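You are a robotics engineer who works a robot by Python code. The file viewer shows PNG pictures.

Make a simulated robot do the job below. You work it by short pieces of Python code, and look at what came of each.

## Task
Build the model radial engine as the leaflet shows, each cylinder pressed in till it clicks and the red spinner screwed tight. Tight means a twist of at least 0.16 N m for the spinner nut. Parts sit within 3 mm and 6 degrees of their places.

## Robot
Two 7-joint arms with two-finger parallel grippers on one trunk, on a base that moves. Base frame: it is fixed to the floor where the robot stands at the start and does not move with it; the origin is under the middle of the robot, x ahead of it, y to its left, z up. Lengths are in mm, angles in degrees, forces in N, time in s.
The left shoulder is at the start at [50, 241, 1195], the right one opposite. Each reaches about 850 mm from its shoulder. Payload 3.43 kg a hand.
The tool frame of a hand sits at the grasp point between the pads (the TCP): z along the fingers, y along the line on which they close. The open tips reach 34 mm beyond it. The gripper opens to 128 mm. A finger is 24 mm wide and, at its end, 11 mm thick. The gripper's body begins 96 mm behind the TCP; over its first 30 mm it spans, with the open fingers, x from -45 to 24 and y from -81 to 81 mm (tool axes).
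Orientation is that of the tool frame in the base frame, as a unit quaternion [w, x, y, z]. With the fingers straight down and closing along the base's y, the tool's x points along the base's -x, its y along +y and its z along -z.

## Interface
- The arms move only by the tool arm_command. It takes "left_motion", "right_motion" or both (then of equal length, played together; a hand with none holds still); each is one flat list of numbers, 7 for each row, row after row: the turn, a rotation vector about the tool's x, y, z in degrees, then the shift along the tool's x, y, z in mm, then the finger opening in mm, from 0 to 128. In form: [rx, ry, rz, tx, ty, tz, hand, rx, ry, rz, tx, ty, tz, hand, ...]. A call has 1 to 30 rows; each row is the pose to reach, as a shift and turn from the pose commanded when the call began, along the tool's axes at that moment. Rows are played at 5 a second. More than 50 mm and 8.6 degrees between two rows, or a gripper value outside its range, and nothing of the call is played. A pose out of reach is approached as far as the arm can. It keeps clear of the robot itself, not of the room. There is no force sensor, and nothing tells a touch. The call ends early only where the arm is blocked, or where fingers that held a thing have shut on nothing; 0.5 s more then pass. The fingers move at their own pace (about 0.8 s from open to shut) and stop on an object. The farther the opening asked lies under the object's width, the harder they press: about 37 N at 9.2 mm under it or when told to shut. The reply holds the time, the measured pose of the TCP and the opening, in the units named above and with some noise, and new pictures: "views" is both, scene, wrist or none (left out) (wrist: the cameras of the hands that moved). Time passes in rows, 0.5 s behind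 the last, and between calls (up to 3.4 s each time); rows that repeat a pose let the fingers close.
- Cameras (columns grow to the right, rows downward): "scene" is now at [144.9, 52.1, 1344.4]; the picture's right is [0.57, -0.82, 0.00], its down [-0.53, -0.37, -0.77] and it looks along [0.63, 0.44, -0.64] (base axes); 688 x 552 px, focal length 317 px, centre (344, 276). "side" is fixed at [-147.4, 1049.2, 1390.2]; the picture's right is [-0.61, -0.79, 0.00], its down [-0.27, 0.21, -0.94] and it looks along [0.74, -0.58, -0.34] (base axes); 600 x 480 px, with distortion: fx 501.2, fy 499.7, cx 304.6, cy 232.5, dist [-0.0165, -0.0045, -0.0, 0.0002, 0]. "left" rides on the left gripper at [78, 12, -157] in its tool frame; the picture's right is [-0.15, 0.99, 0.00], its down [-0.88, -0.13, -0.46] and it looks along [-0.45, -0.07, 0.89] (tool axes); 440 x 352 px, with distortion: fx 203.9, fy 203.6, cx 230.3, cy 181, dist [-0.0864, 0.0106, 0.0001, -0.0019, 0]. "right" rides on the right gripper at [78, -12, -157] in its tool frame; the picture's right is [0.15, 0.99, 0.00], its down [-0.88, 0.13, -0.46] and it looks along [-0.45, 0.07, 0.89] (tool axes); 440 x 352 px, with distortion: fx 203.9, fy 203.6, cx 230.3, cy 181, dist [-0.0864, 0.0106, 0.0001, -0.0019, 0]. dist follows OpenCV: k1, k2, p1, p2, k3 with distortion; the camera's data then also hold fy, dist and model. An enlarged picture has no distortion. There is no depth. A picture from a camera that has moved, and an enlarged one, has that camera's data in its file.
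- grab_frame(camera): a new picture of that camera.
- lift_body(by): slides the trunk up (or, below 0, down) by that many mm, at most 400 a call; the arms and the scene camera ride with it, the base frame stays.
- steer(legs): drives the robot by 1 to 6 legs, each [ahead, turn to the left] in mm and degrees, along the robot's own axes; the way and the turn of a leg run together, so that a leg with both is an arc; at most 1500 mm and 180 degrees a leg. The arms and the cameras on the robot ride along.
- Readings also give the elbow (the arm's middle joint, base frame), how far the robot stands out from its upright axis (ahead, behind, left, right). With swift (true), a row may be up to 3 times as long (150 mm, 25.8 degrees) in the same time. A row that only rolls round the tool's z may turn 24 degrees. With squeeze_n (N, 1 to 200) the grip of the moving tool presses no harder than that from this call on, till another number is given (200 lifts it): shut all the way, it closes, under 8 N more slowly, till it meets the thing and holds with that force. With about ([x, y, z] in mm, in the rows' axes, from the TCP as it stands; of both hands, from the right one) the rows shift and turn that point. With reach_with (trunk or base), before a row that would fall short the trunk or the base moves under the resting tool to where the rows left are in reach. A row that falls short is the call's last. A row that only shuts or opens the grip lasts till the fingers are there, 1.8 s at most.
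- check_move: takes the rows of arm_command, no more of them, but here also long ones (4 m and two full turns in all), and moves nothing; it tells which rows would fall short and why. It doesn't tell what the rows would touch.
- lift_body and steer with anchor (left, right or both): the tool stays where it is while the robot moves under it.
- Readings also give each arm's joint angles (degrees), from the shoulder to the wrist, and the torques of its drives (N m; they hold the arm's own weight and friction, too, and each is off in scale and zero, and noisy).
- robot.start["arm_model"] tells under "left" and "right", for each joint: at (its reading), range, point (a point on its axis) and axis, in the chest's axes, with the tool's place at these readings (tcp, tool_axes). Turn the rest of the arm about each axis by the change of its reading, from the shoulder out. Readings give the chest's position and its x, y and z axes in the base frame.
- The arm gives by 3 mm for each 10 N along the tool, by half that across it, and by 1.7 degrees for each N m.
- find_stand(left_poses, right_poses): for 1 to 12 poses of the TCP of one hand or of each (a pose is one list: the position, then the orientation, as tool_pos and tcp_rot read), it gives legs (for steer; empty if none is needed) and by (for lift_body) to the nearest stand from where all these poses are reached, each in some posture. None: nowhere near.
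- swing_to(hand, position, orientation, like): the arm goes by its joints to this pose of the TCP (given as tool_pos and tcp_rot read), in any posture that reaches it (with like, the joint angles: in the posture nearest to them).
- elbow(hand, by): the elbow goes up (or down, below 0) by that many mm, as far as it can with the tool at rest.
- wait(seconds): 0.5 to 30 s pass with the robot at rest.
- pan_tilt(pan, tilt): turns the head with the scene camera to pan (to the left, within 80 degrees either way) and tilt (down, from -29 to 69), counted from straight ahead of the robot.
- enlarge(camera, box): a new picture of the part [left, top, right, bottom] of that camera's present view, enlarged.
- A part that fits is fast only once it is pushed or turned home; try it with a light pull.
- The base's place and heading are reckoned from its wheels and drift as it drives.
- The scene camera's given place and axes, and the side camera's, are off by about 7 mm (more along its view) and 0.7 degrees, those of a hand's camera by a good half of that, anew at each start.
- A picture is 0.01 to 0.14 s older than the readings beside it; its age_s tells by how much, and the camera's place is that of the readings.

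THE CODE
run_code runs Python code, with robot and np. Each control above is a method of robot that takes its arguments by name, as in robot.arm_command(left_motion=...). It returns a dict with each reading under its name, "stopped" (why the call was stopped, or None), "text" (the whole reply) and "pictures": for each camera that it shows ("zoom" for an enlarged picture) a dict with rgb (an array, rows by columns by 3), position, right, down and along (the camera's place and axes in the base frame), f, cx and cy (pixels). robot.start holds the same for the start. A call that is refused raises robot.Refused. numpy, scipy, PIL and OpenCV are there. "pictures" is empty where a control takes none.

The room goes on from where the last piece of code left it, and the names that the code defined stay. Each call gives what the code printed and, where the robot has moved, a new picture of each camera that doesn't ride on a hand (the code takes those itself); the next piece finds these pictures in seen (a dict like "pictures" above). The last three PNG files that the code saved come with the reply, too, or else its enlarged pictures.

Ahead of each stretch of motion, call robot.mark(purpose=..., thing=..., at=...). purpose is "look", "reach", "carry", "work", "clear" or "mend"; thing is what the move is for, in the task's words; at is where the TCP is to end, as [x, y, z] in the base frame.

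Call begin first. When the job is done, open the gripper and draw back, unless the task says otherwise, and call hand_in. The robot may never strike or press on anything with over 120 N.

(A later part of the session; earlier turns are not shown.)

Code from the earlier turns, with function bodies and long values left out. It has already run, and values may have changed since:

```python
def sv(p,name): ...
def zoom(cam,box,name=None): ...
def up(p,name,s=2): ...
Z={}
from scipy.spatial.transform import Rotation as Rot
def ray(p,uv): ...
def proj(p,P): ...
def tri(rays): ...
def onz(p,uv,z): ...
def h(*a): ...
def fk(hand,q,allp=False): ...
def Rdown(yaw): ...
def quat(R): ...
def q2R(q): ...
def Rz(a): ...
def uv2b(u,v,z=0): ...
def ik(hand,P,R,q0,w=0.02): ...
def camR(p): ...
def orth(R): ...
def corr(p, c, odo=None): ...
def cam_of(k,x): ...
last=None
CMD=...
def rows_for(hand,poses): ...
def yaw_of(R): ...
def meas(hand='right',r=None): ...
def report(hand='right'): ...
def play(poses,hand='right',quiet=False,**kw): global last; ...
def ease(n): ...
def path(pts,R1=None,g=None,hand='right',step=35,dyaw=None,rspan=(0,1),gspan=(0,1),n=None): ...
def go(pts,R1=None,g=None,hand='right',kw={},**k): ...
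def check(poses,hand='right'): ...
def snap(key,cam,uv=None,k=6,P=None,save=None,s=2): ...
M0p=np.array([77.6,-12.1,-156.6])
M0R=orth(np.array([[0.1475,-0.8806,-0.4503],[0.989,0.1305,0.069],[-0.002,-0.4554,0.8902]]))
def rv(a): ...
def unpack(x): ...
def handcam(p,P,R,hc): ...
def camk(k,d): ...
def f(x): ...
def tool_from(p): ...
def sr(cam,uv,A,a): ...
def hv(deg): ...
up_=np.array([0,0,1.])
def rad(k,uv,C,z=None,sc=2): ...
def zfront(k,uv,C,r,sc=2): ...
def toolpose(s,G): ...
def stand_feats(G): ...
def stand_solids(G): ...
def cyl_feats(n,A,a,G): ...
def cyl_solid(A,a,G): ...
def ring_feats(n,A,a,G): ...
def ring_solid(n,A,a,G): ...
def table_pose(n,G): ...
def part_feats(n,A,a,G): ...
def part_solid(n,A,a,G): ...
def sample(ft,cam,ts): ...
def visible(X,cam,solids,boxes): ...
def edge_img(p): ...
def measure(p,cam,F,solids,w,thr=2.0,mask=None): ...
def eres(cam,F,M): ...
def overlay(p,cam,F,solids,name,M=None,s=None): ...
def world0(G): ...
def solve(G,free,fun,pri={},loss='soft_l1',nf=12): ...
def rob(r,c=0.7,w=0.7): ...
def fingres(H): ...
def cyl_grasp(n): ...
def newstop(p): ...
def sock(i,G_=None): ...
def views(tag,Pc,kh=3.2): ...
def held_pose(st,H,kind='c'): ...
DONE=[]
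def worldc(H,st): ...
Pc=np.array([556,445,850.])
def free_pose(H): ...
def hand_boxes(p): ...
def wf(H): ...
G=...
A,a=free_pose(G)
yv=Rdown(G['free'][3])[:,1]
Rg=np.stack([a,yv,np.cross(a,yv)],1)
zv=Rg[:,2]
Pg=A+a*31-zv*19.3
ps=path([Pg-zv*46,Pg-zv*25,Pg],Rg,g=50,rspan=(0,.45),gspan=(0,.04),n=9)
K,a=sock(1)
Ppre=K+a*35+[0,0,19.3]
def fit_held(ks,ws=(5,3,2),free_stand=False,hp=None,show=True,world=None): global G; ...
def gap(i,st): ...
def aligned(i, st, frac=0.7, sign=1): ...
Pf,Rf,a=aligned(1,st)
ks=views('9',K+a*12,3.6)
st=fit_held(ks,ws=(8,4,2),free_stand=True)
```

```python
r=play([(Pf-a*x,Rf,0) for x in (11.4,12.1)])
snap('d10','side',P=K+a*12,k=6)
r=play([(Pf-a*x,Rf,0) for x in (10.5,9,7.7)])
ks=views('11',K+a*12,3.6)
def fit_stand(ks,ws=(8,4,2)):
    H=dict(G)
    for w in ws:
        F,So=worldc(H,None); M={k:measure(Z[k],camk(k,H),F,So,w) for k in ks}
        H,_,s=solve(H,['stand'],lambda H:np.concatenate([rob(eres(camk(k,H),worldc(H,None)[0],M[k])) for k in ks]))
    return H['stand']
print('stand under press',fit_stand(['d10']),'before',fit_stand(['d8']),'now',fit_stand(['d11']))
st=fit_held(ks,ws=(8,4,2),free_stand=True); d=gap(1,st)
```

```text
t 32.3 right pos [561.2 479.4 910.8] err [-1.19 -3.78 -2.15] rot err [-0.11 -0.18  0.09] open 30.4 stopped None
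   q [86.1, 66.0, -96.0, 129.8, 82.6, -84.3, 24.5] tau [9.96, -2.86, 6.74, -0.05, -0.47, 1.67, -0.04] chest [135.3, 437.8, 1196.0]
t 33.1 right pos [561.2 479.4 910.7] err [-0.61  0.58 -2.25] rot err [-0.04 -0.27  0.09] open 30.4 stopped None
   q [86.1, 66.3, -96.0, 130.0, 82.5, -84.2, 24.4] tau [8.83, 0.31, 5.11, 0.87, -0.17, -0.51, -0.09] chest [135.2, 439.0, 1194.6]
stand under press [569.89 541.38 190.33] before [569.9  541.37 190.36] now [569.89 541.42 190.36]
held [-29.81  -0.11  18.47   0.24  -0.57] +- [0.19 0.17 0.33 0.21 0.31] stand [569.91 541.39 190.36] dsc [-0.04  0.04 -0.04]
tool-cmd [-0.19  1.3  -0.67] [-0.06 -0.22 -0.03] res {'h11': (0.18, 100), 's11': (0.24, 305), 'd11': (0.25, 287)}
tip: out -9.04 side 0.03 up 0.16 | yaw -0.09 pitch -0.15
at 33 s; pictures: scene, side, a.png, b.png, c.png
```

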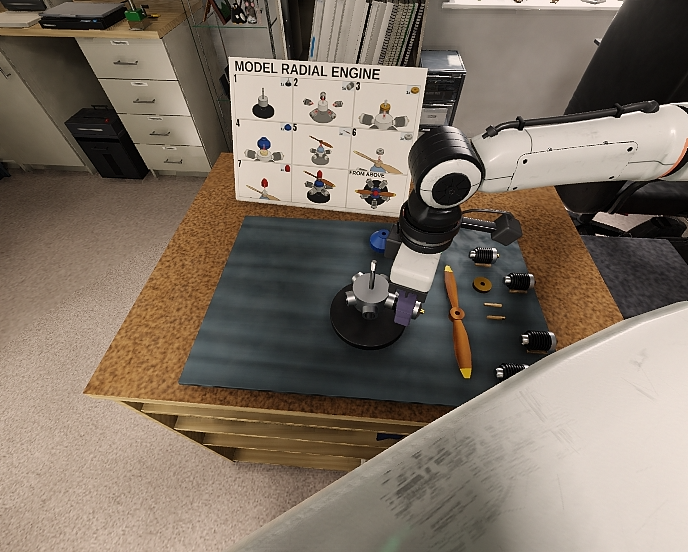

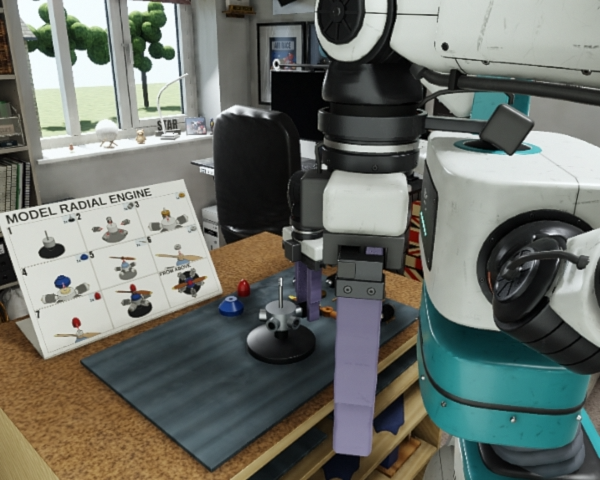

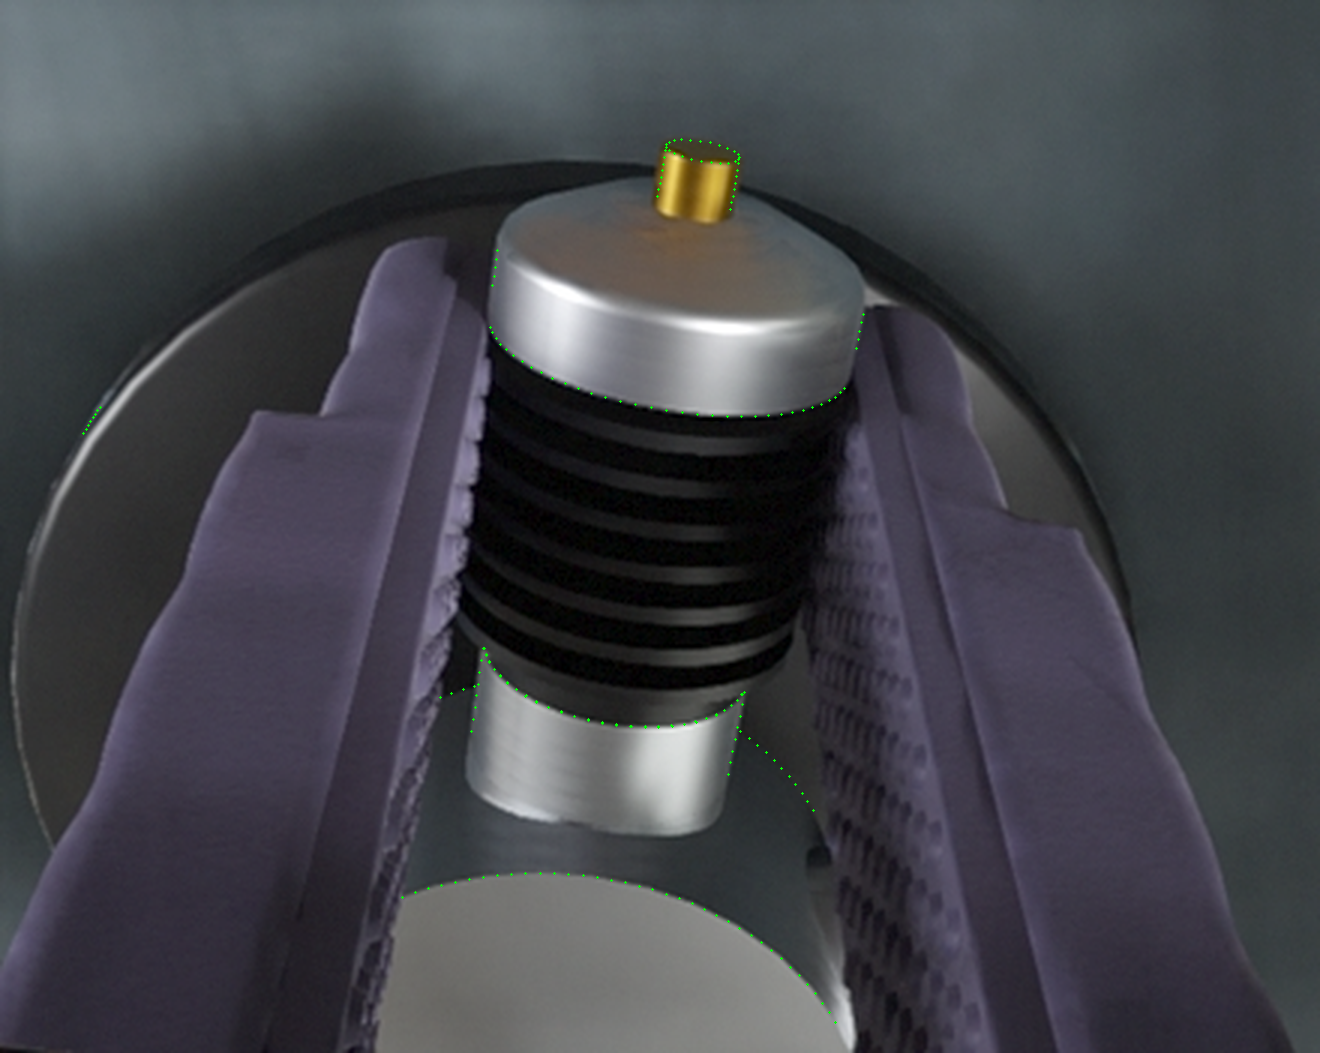

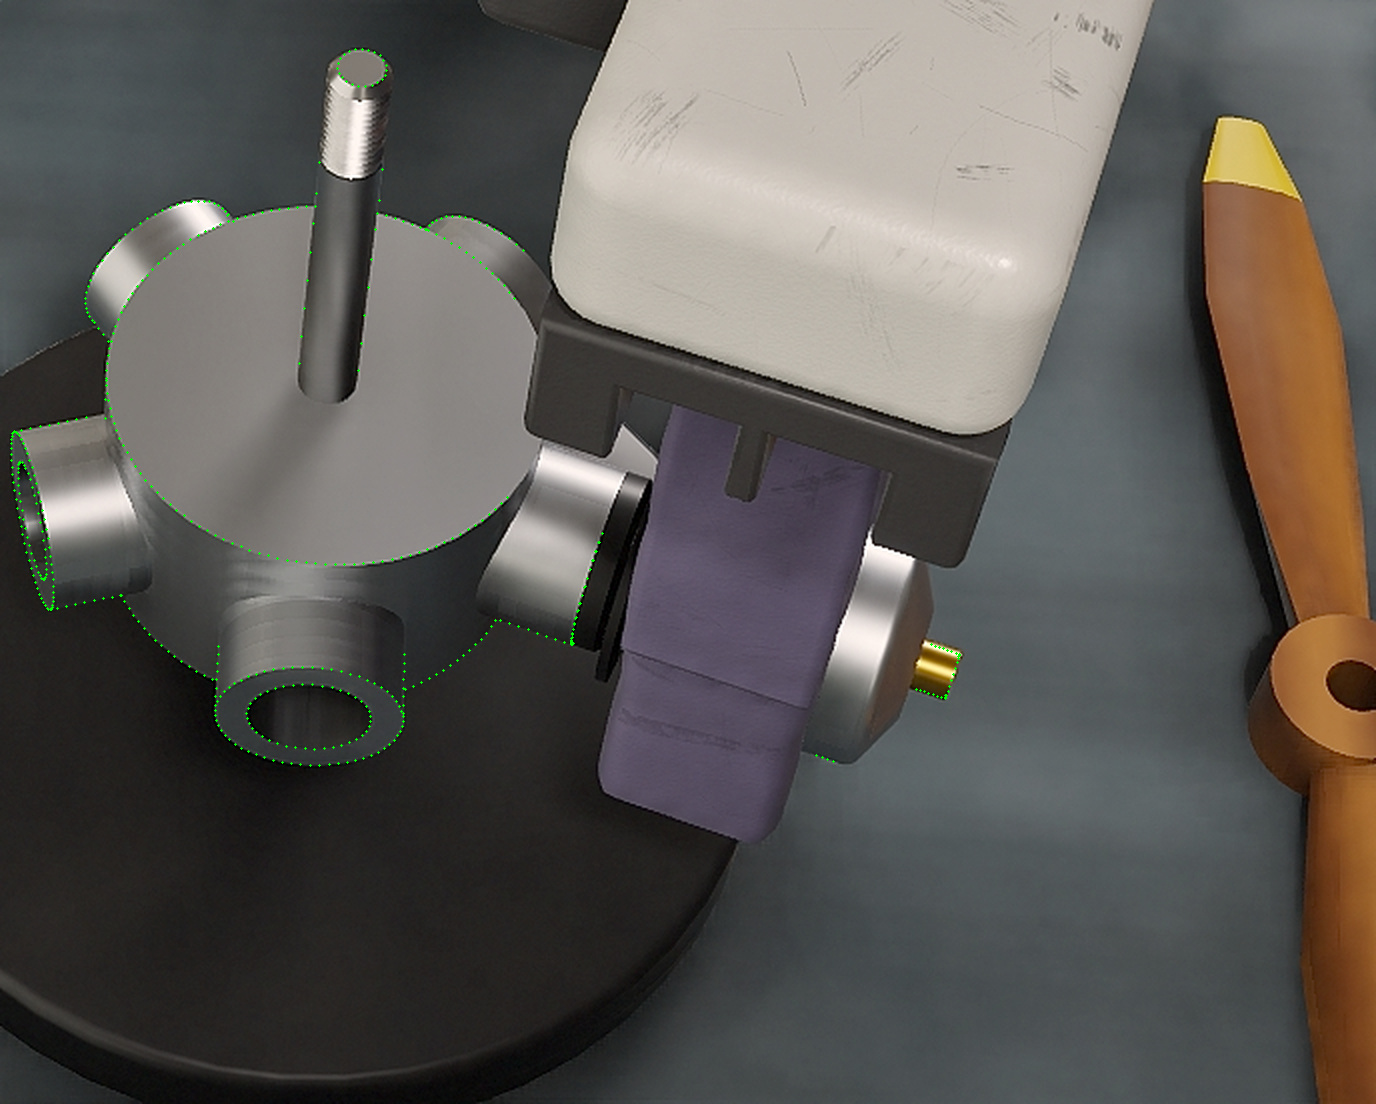

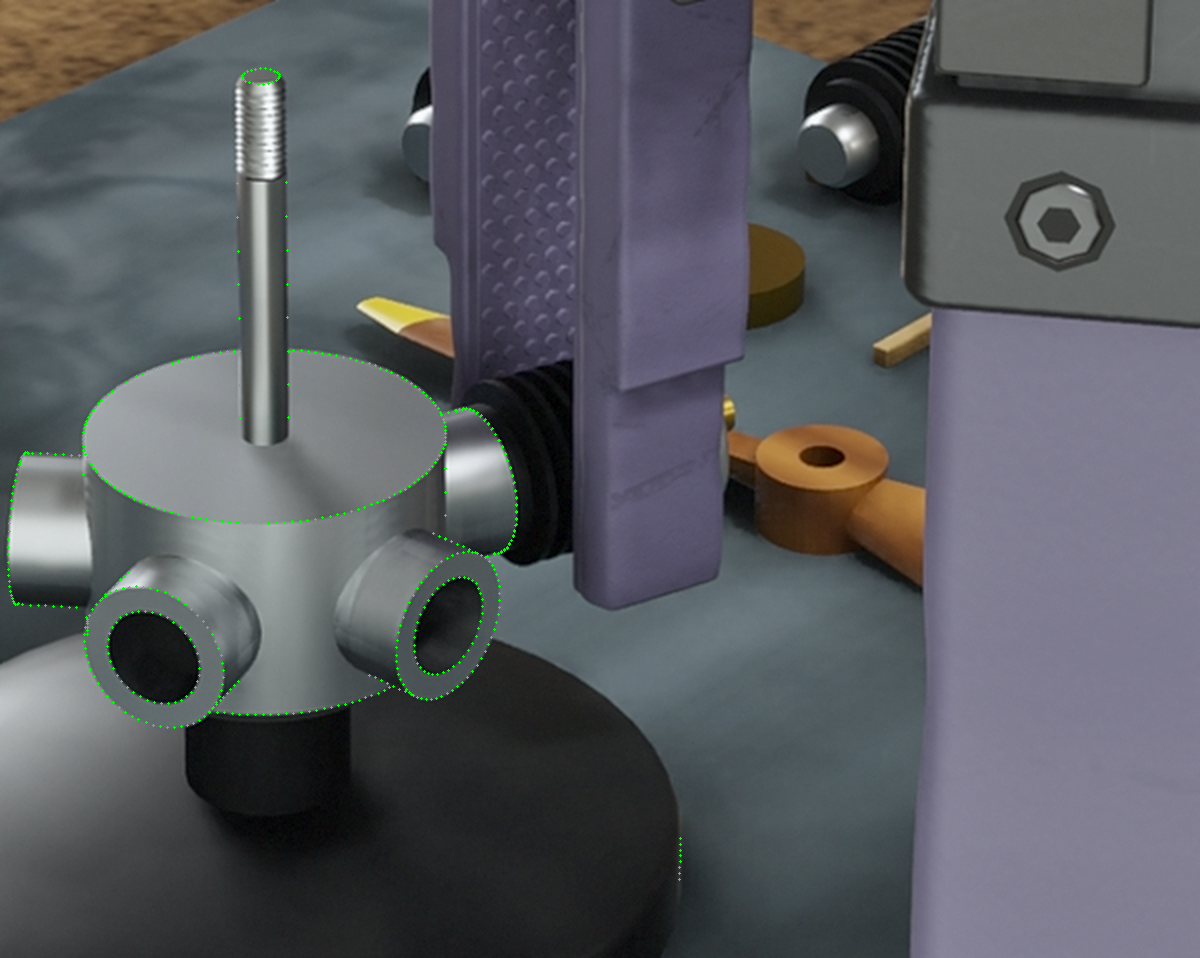

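```python
r=play([(Pf-a*6.4,Rf,0)])
ks=views('12',K+a*12,3.6)
st=fit_held(ks,ws=(8,4,2),free_stand=True,show=False); d=gap(1,st)
# rails of the first cylinder, now bare
p=snap('s_rails','scene',P=[636,316,831],k=6,save='a.png')
up(Z['s12'],'b.png',1)
```

```text
t 33.5 right pos [561.2 479.3 910.7] err [-0.43  1.77 -2.25] rot err [-0.04 -0.27  0.09] open 30.4 stopped None
   q [86.1, 66.4, -96.0, 130.0, 82.5, -84.2, 24.4] tau [8.1, 0.97, 4.06, 1.56, 0.46, -1.09, -0.11] chest [135.3, 439.3, 1194.6]
held [-29.89  -0.11  18.55   0.25  -0.64] +- [0.2  0.17 0.33 0.21 0.32] stand [569.91 541.36 190.35] dsc [0.01 0.05 0.  ]
tool-cmd [-0.04  2.51 -0.62] [-0.05 -0.22 -0.03] res {'h12': (0.22, 101), 's12': (0.24, 311), 'd12': (0.25, 287)}
tip: out -9.07 side 0.03 up 0.14 | yaw -0.09 pitch -0.23
at 34 s; pictures: scene, side, a.png, b.png
```

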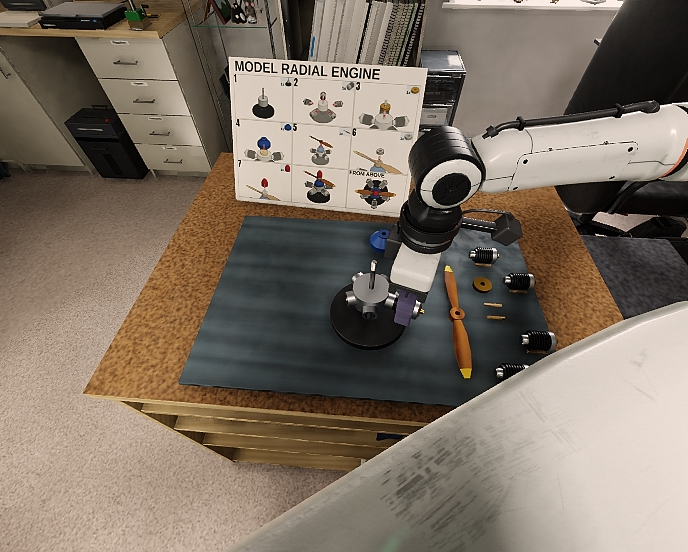

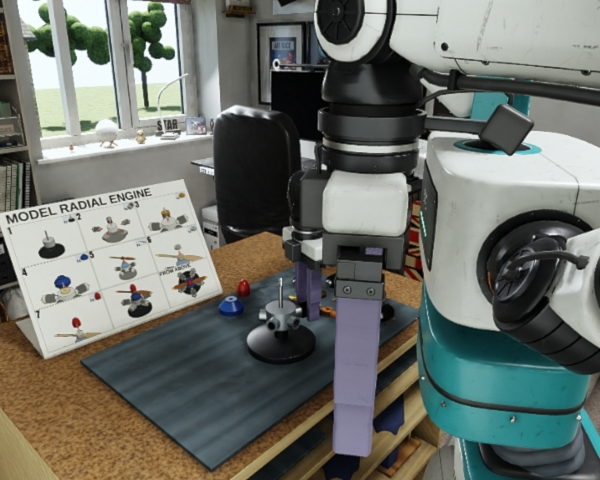

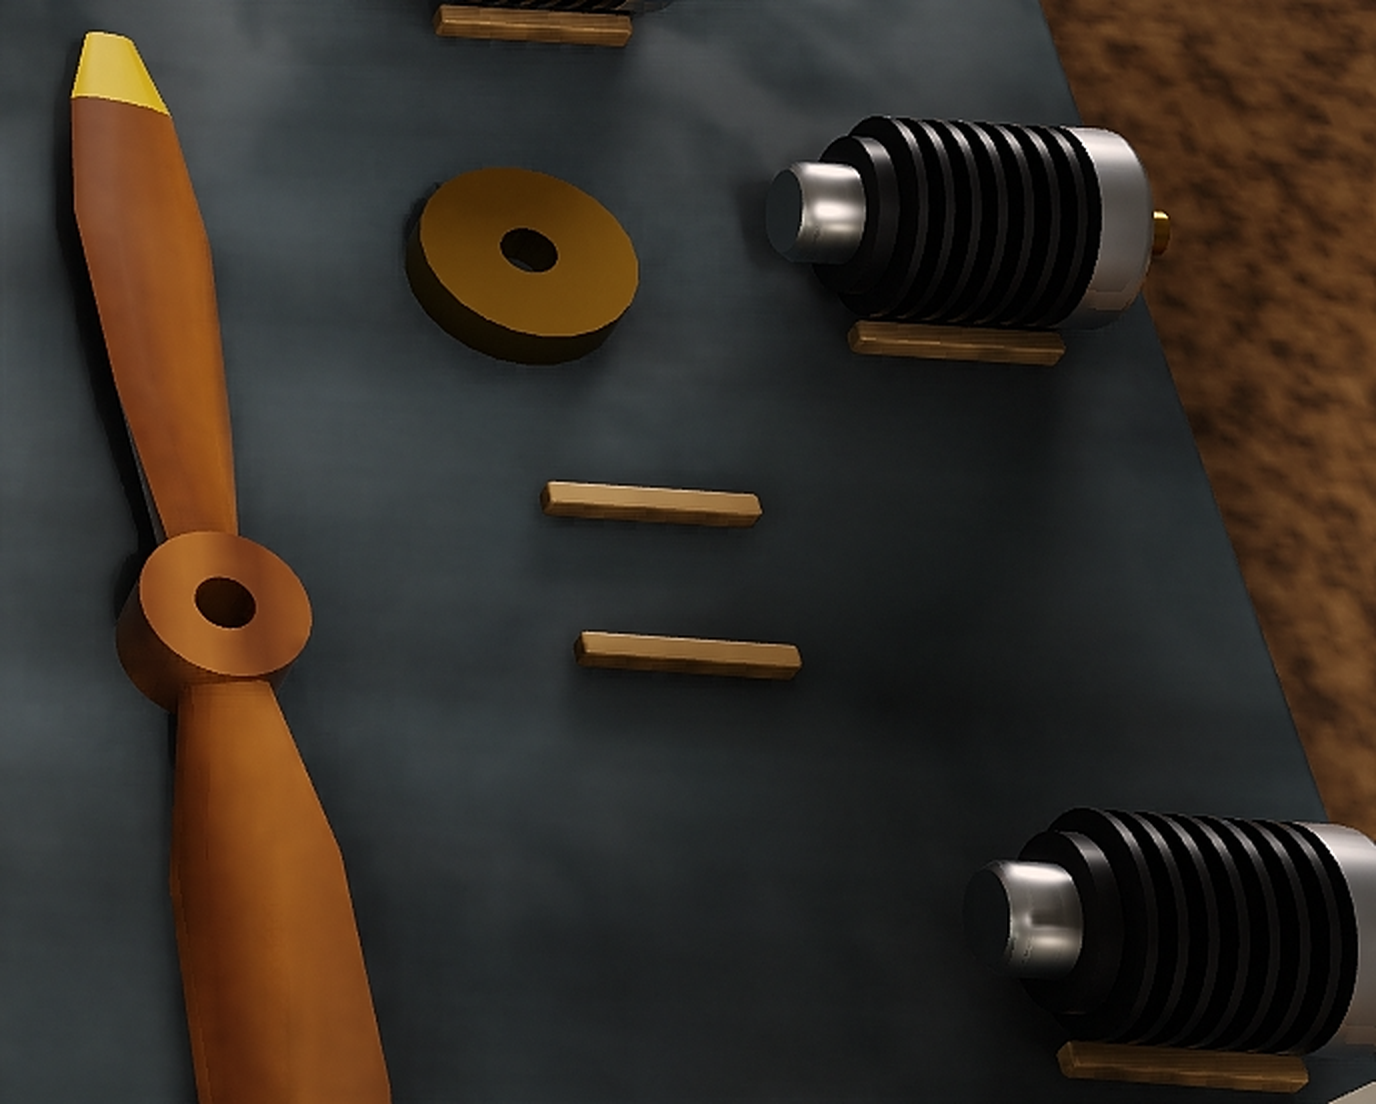

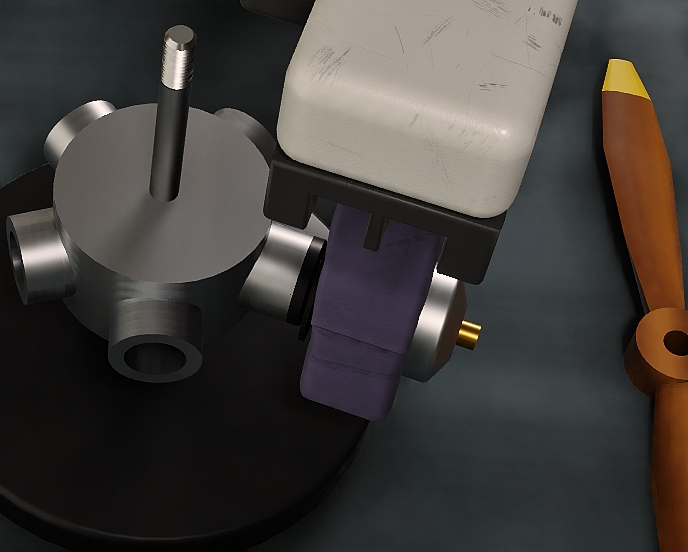

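```python
c=camk('s_rails',G); A,a3=table_pose('c3',G); t3=np.cross(up_,a3); zm=G['zm'][0]
for n,uv,z in [('near outer bottom',(680,673),zm),('near outer top',(690,658),zm+4),('near inner top',(690,638),zm+4),('far outer top',(650,487),zm+4),('far inner bottom',(650,521),zm),('end',(583,631),zm+4),('end',(797,645),zm+4)]:
    P=onz(c,h(*uv),z)-A; print(n,round(P@t3,1),round(P@a3,1))
for k,p in Z.items():
    if p['cam']=='right' and 'st%d'%p['stop'] in G:
        P,R=toolpose(p['stop'],G); Rc=orth(camR(p))@M0R.T
        print(k,'cmd',p['cmd'][0]-P,'meas',p['meas'][0]-P,'cam',p['position']-Rc@M0p-P)
```

```text
near outer bottom -15.6 28.5
near outer top -15.4 28.6
near inner top -11.8 29.3
far outer top 15.4 28.9
far inner bottom 11.7 29.6
end -11.9 13.4
end -11.7 45.1
h1_stand cmd [ 0.29 -0.12  0.43] meas [0.49 0.28 0.23] cam [ 0.8  -0.65 -0.13]
h1_parts cmd [ 0.29 -0.12  0.43] meas [0.49 0.28 0.23] cam [ 0.8  -0.65 -0.13]
h1_back cmd [ 0.29 -0.12  0.43] meas [0.49 0.28 0.23] cam [ 0.8  -0.65 -0.13]
h1_prop cmd [ 0.29 -0.12  0.43] meas [0.49 0.28 0.23] cam [ 0.8  -0.65 -0.13]
h2_c3 cmd [ 0.08 -0.19 -0.04] meas [-0.62  0.11 -1.14] cam [-0.09  1.13  0.76]
h2_prop cmd [ 0.08 -0.19 -0.04] meas [-0.62  0.11 -1.14] cam [-0.09  1.13  0.76]
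h2_c45 cmd [ 0.08 -0.19 -0.04] meas [-0.62  0.11 -1.14] cam [-0.09  1.13  0.76]
h2_c12 cmd [ 0.08 -0.19 -0.04] meas [-0.62  0.11 -1.14] cam [-0.09  1.13  0.76]
h2_red cmd [ 0.08 -0.19 -0.04] meas [-0.62  0.11 -1.14] cam [-0.09  1.13  0.76]
h4 cmd [-0.01 -1.21 -0.21] meas [-0.01 -1.21 -0.21] cam [0.67 0.28 0.47]
h5 cmd [-0.01 -1.21 -0.21] meas [-0.01 -1.21 -0.21] cam [0.67 0.28 0.47]
h8 cmd [0.41 0.42 0.32] meas [-0.34 -0.41 -1.11] cam [0.15 0.64 0.85]
h9 cmd [0.64 1.55 0.67] meas [-0.35 -0.74 -1.47] cam [0.99 0.23 0.95]
h11 cmd [ 0.19 -1.3   0.67] meas [-0.41 -0.71 -1.57] cam [0.96 0.28 0.96]
h12 cmd [ 0.04 -2.51  0.62] meas [-0.4  -0.73 -1.62] cam [0.92 0.31 0.84]
at 34 s; pictures: none, as the robot has not moved
```

```python
ZG=864.6; SG=31; DZ=ZG-(G['zm'][0]+G['cd'][9])
def release_cyl(Pf,Rf,a,name):
    Pn=Pf-a*9.1
    robot.mark(purpose='clear',thing=name,at=Pn.tolist())
    play([(Pn,Rf,0),(Pn,Rf,50)],quiet=True)
    return Pn
Pn=release_cyl(Pf,Rf,a,'first cylinder'); DONE.append(1); print(last['right_opening'])
P=cyl_grasp('c2'); Rg=Rdown(280.35)
robot.mark(purpose='reach',thing='second cylinder',at=P.tolist())
ps=path([Pn+a*40+[0,0,18],P+[0,12,55],P+[0,0,30],P],Rg,g=50,rspan=(.15,.7),step=28)
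r=play(ps+[(P,Rg,0)],squeeze_n=20)
newstop(snap('h13','right',P=P-[0,0,20],k=4))
F,So=world0(G); F={k:v for k,v in F.items() if k[:2]=='c2'}
overlay(Z['h13'],camk('h13',G),F,So,'a.png')
snap('s13','scene',P=K,k=5,save='b.png',s=1.5)
```

```text
50.0
t 38.5 right pos [583.9 250.3 864.8] err [-0.45 -0.98  0.2 ] rot err [-0.31 -0.19 -0.05] open 31.0 stopped None
   q [82.4, 115.6, -107.7, 135.3, 74.1, -70.8, -35.7] tau [1.51, 0.19, 4.72, 0.63, -0.55, 0.57, 0.01] chest [135.0, 438.7, 1194.6]
at 38 s; pictures: scene, side, a.png, b.png
```

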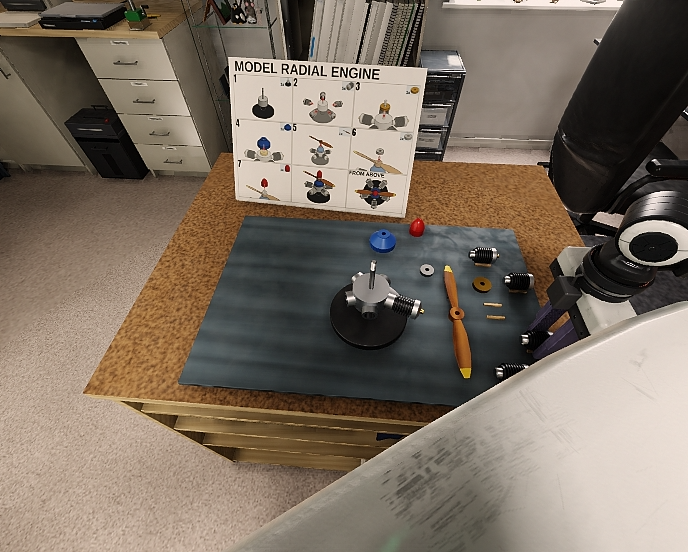

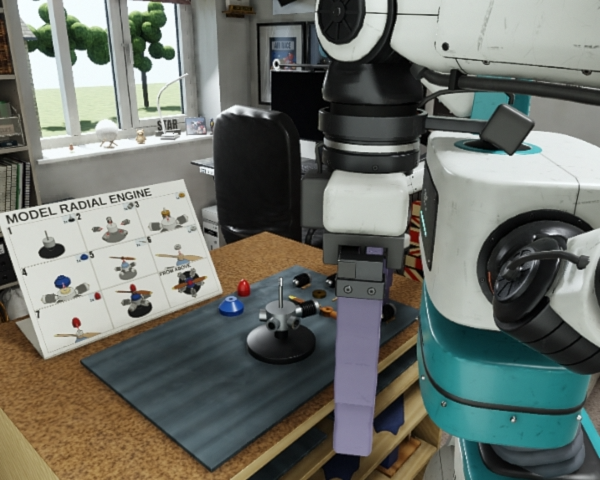

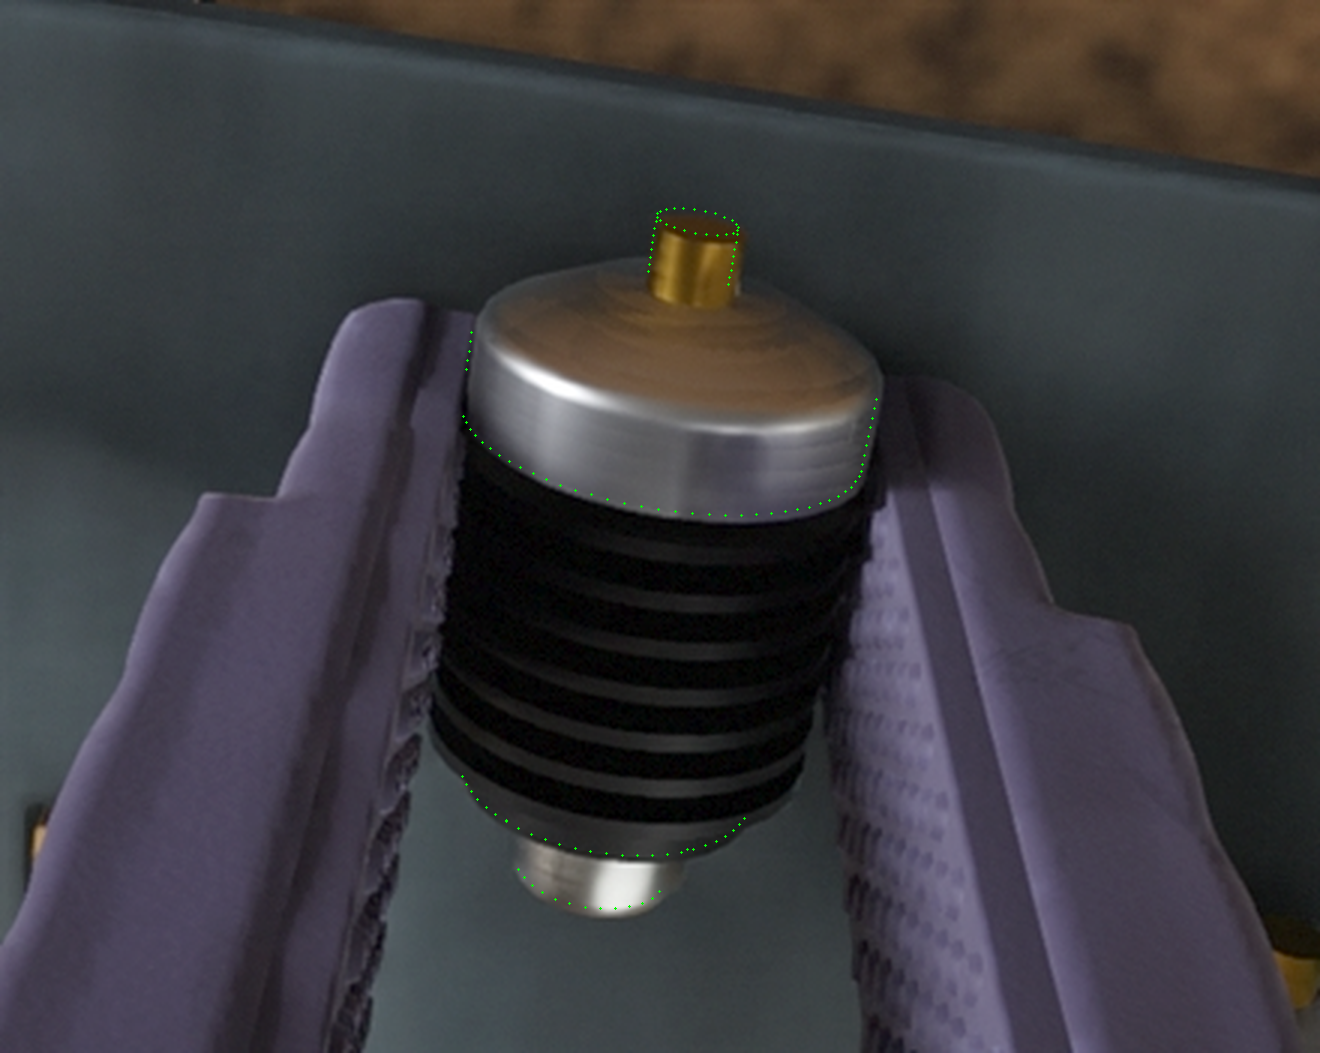

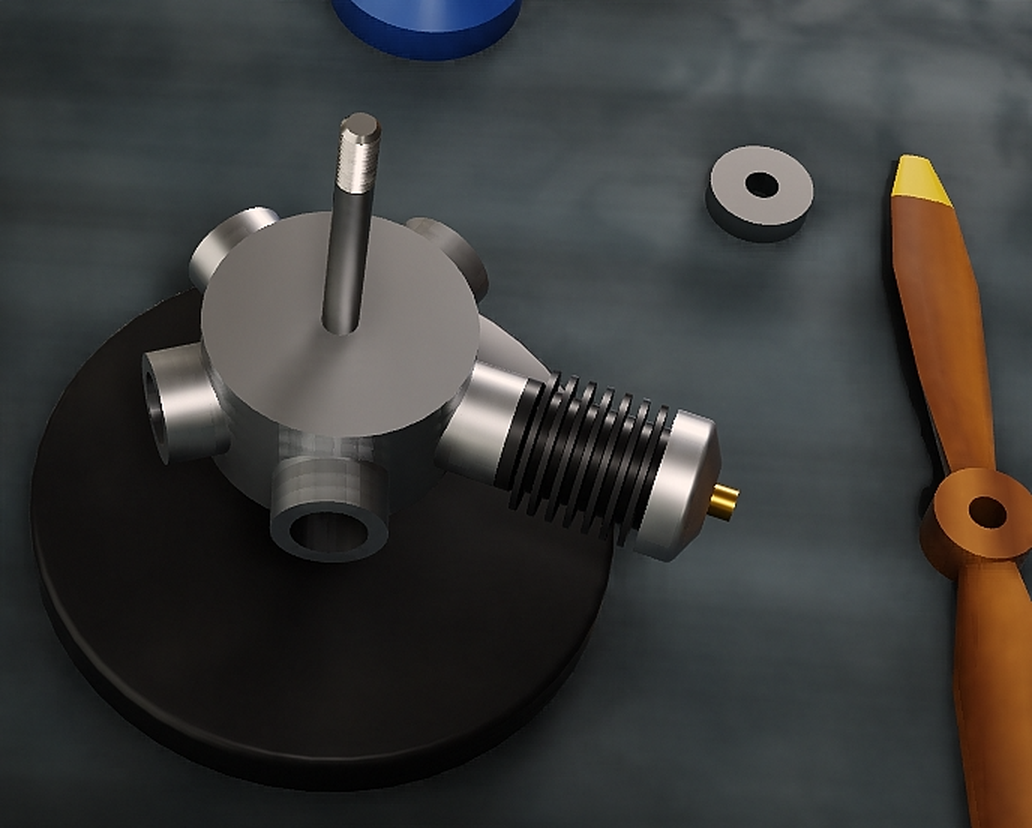

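```python
G['held']=np.array([-SG,0,DZ,0,0.])
K,a=sock(2); Ppre=K+a*(SG+4.5)+[0,0,DZ]; P=CMD['right'][0]
robot.mark(purpose='carry',thing='second cylinder',at=(Ppre-a*13.6).tolist())
r=go([P+[0,0,22],P+[10,35,47],Ppre+a*22+[0,-15,0],Ppre],Rdown(G['stand'][2]+144),rspan=(.15,.88),step=27)
if not r['stopped']:
    ks=views('14',K+a*14,3.6); st=fit_held(ks); d=gap(2,st)
```

```text
t 41.3 right pos [639.2 506.8 912.7] err [ 0.14 -1.35 -0.43] rot err [ 0.31 -0.19 -0.22] open 30.7 stopped None
   q [86.9, 62.8, -95.1, 112.8, 85.4, -83.1, -61.2] tau [10.46, -0.17, 5.92, 0.49, 0.01, 0.17, 0.1] chest [135.4, 438.7, 1194.6]
held [-32.05  -0.1   19.73   0.08  -0.13] +- [0.18 0.12 0.31 0.18 0.27] stand [569.91 541.36 190.35] dsc [ 0.08  0.1  -0.05]
tool-cmd [ 0.47  0.1  -0.25] [ 0.21 -0.2  -0.14] res {'h14': (0.25, 140), 's14': (0.25, 391), 'd14': (0.25, 320)}
tip: out 3.87 side 0.57 up -0.33 | yaw -0.22 pitch -0.04
at 41 s; pictures: scene, side, a.png, b.png, c.png
```

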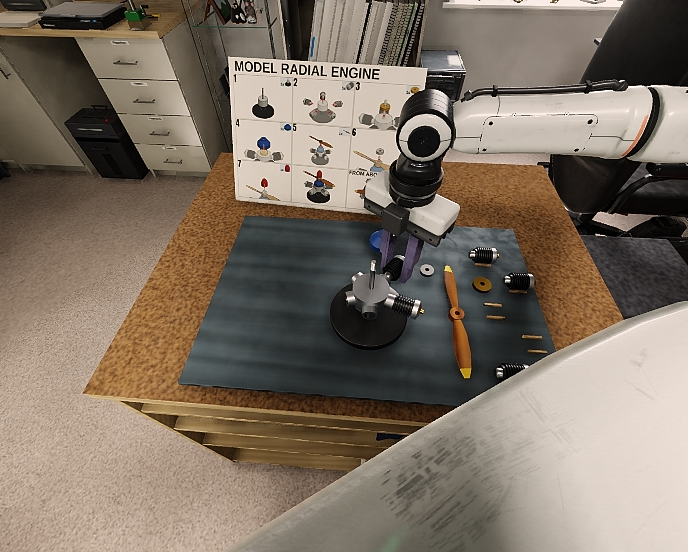

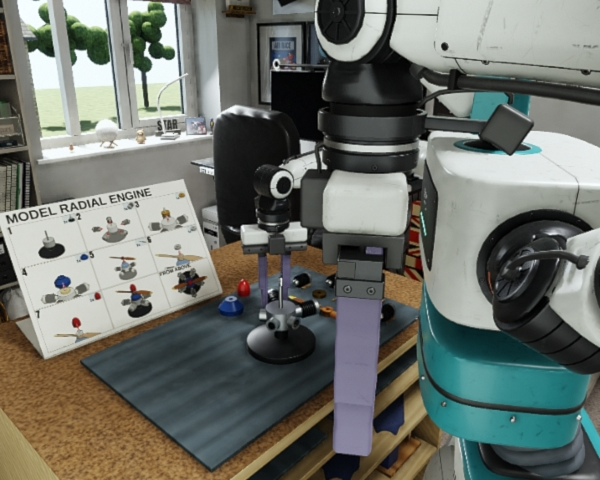

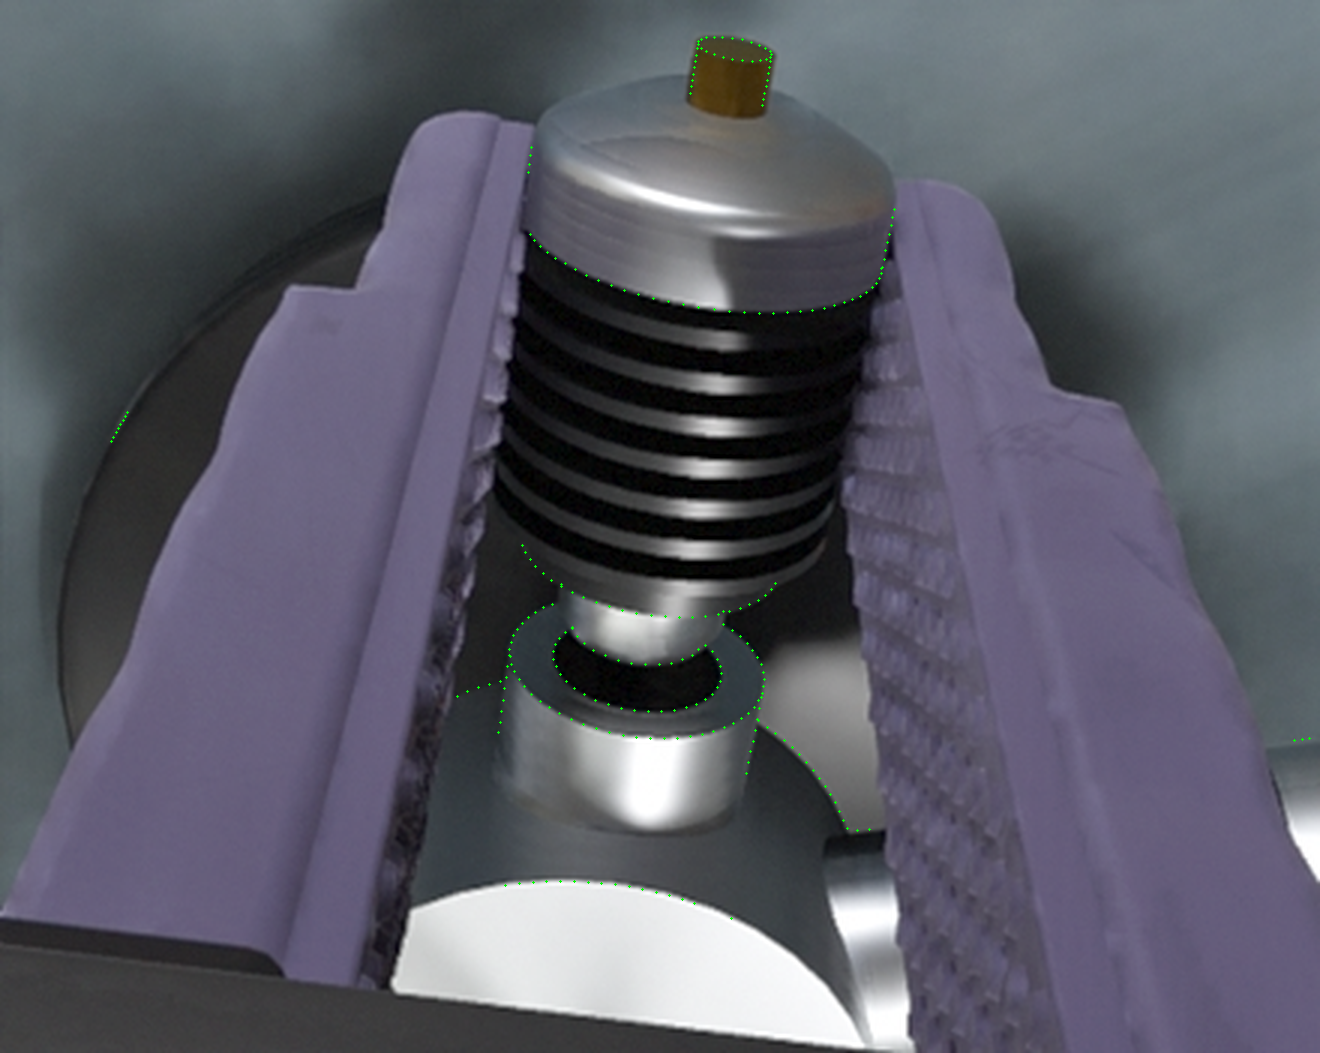

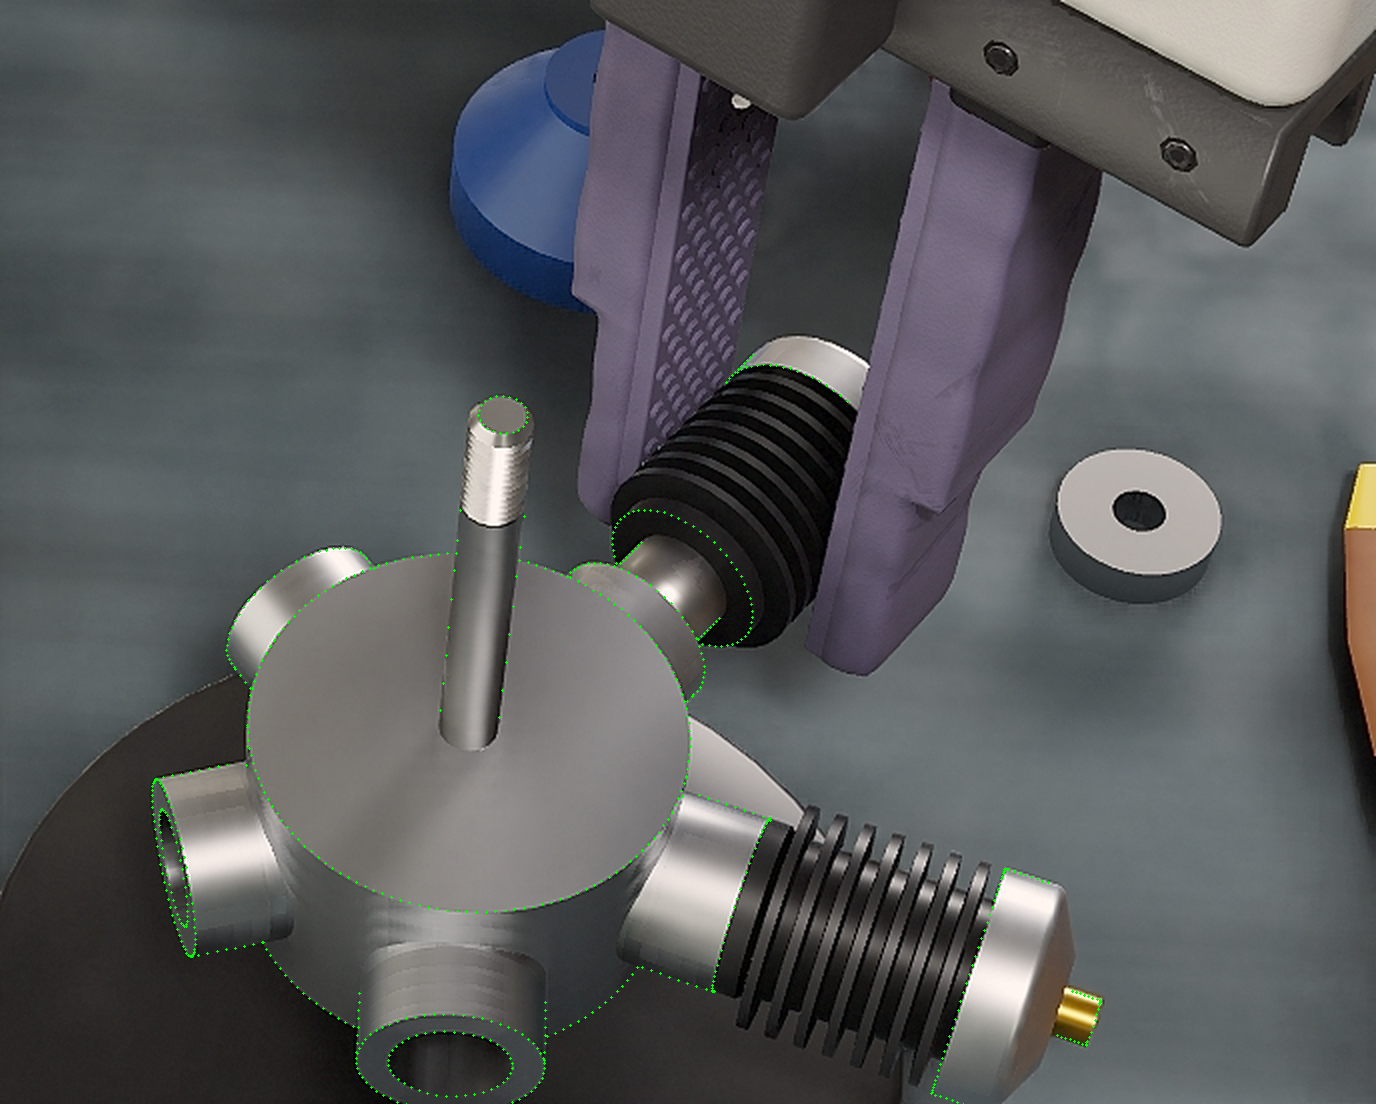

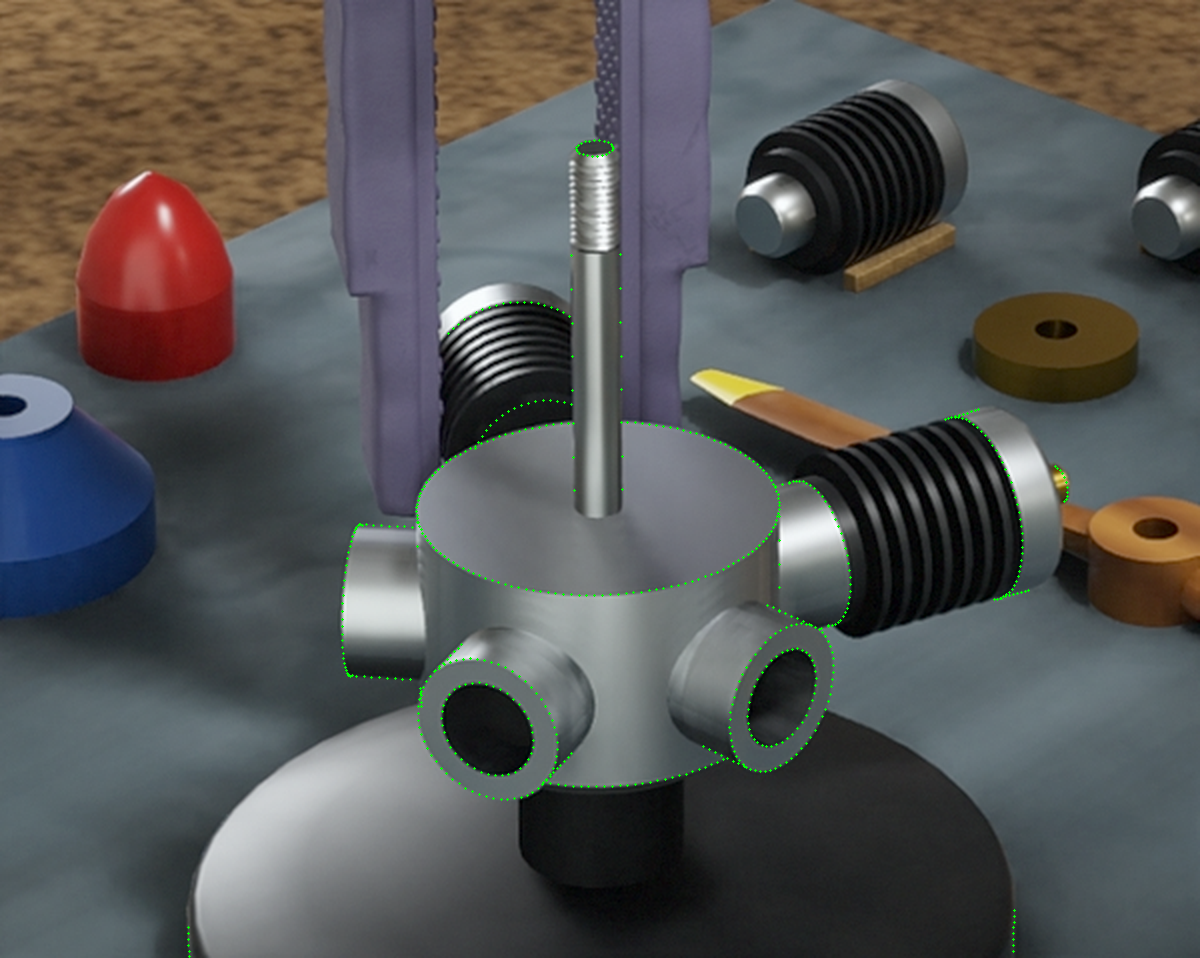

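```python
def press(i,st,name,tag,show=True):
    global Pf,Rf,a
    Pf,Rf,a=aligned(i,st); K,_=sock(i)
    robot.mark(purpose='work',thing=name,at=(Pf-a*9.1).tolist())
    r=play([(Pf-a*x,Rf,0) for x in (-2,0.5,3,5.5,8,10,11.3,12.1)])
    if r['stopped']: return
    r=play([(Pf-a*x,Rf,0) for x in (9.5,7.5,6.5)])
    ks=views(tag,K+a*14,3.6)
    st=fit_held(ks,ws=(10,5,2),free_stand=True,show=False); gap(i,st)
    if show:
        up(Z[ks[0]],'a.png',2); up(Z[ks[1]],'b.png',1.3); up(Z[ks[2]],'c.png',1.3)
press(2,st,'second cylinder','15')
```

```text
t 42.9 right pos [627.8 512.  912.3] err [ 3.35 -2.63 -1.17] rot err [ 0.24 -0.5  -0.04] open 30.7 stopped None
   q [86.7, 61.8, -94.8, 114.6, 84.9, -83.5, -58.6] tau [10.44, -2.54, 5.38, 2.61, 1.24, 0.72, 0.08] chest [136.4, 439.1, 1194.2]
t 43.7 right pos [627.8 512.  912.3] err [-1.69 -0.21 -1.17] rot err [ 0.27 -0.39 -0.04] open 30.7 stopped None
   q [86.7, 61.9, -94.8, 114.4, 85.0, -83.4, -58.9] tau [10.68, 0.67, 5.58, -0.47, -0.45, -0.23, -0.15] chest [135.1, 437.8, 1195.8]
held [-32.09  -0.11  19.81   0.1   -0.18] +- [0.17 0.15 0.32 0.2  0.32] stand [569.91 541.37 190.36] dsc [ 0.12  0.02 -0.09]
tool-cmd [-1.71  1.24 -0.02] [ 0.24 -0.3  -0.01] res {'h15': (0.28, 116), 's15': (0.25, 368), 'd15': (0.25, 313)}
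tip: out -8.98 side 0.03 up 0.11 | yaw 0.03 pitch 0.01
at 44 s; pictures: scene, side, a.png, b.png, c.png
```

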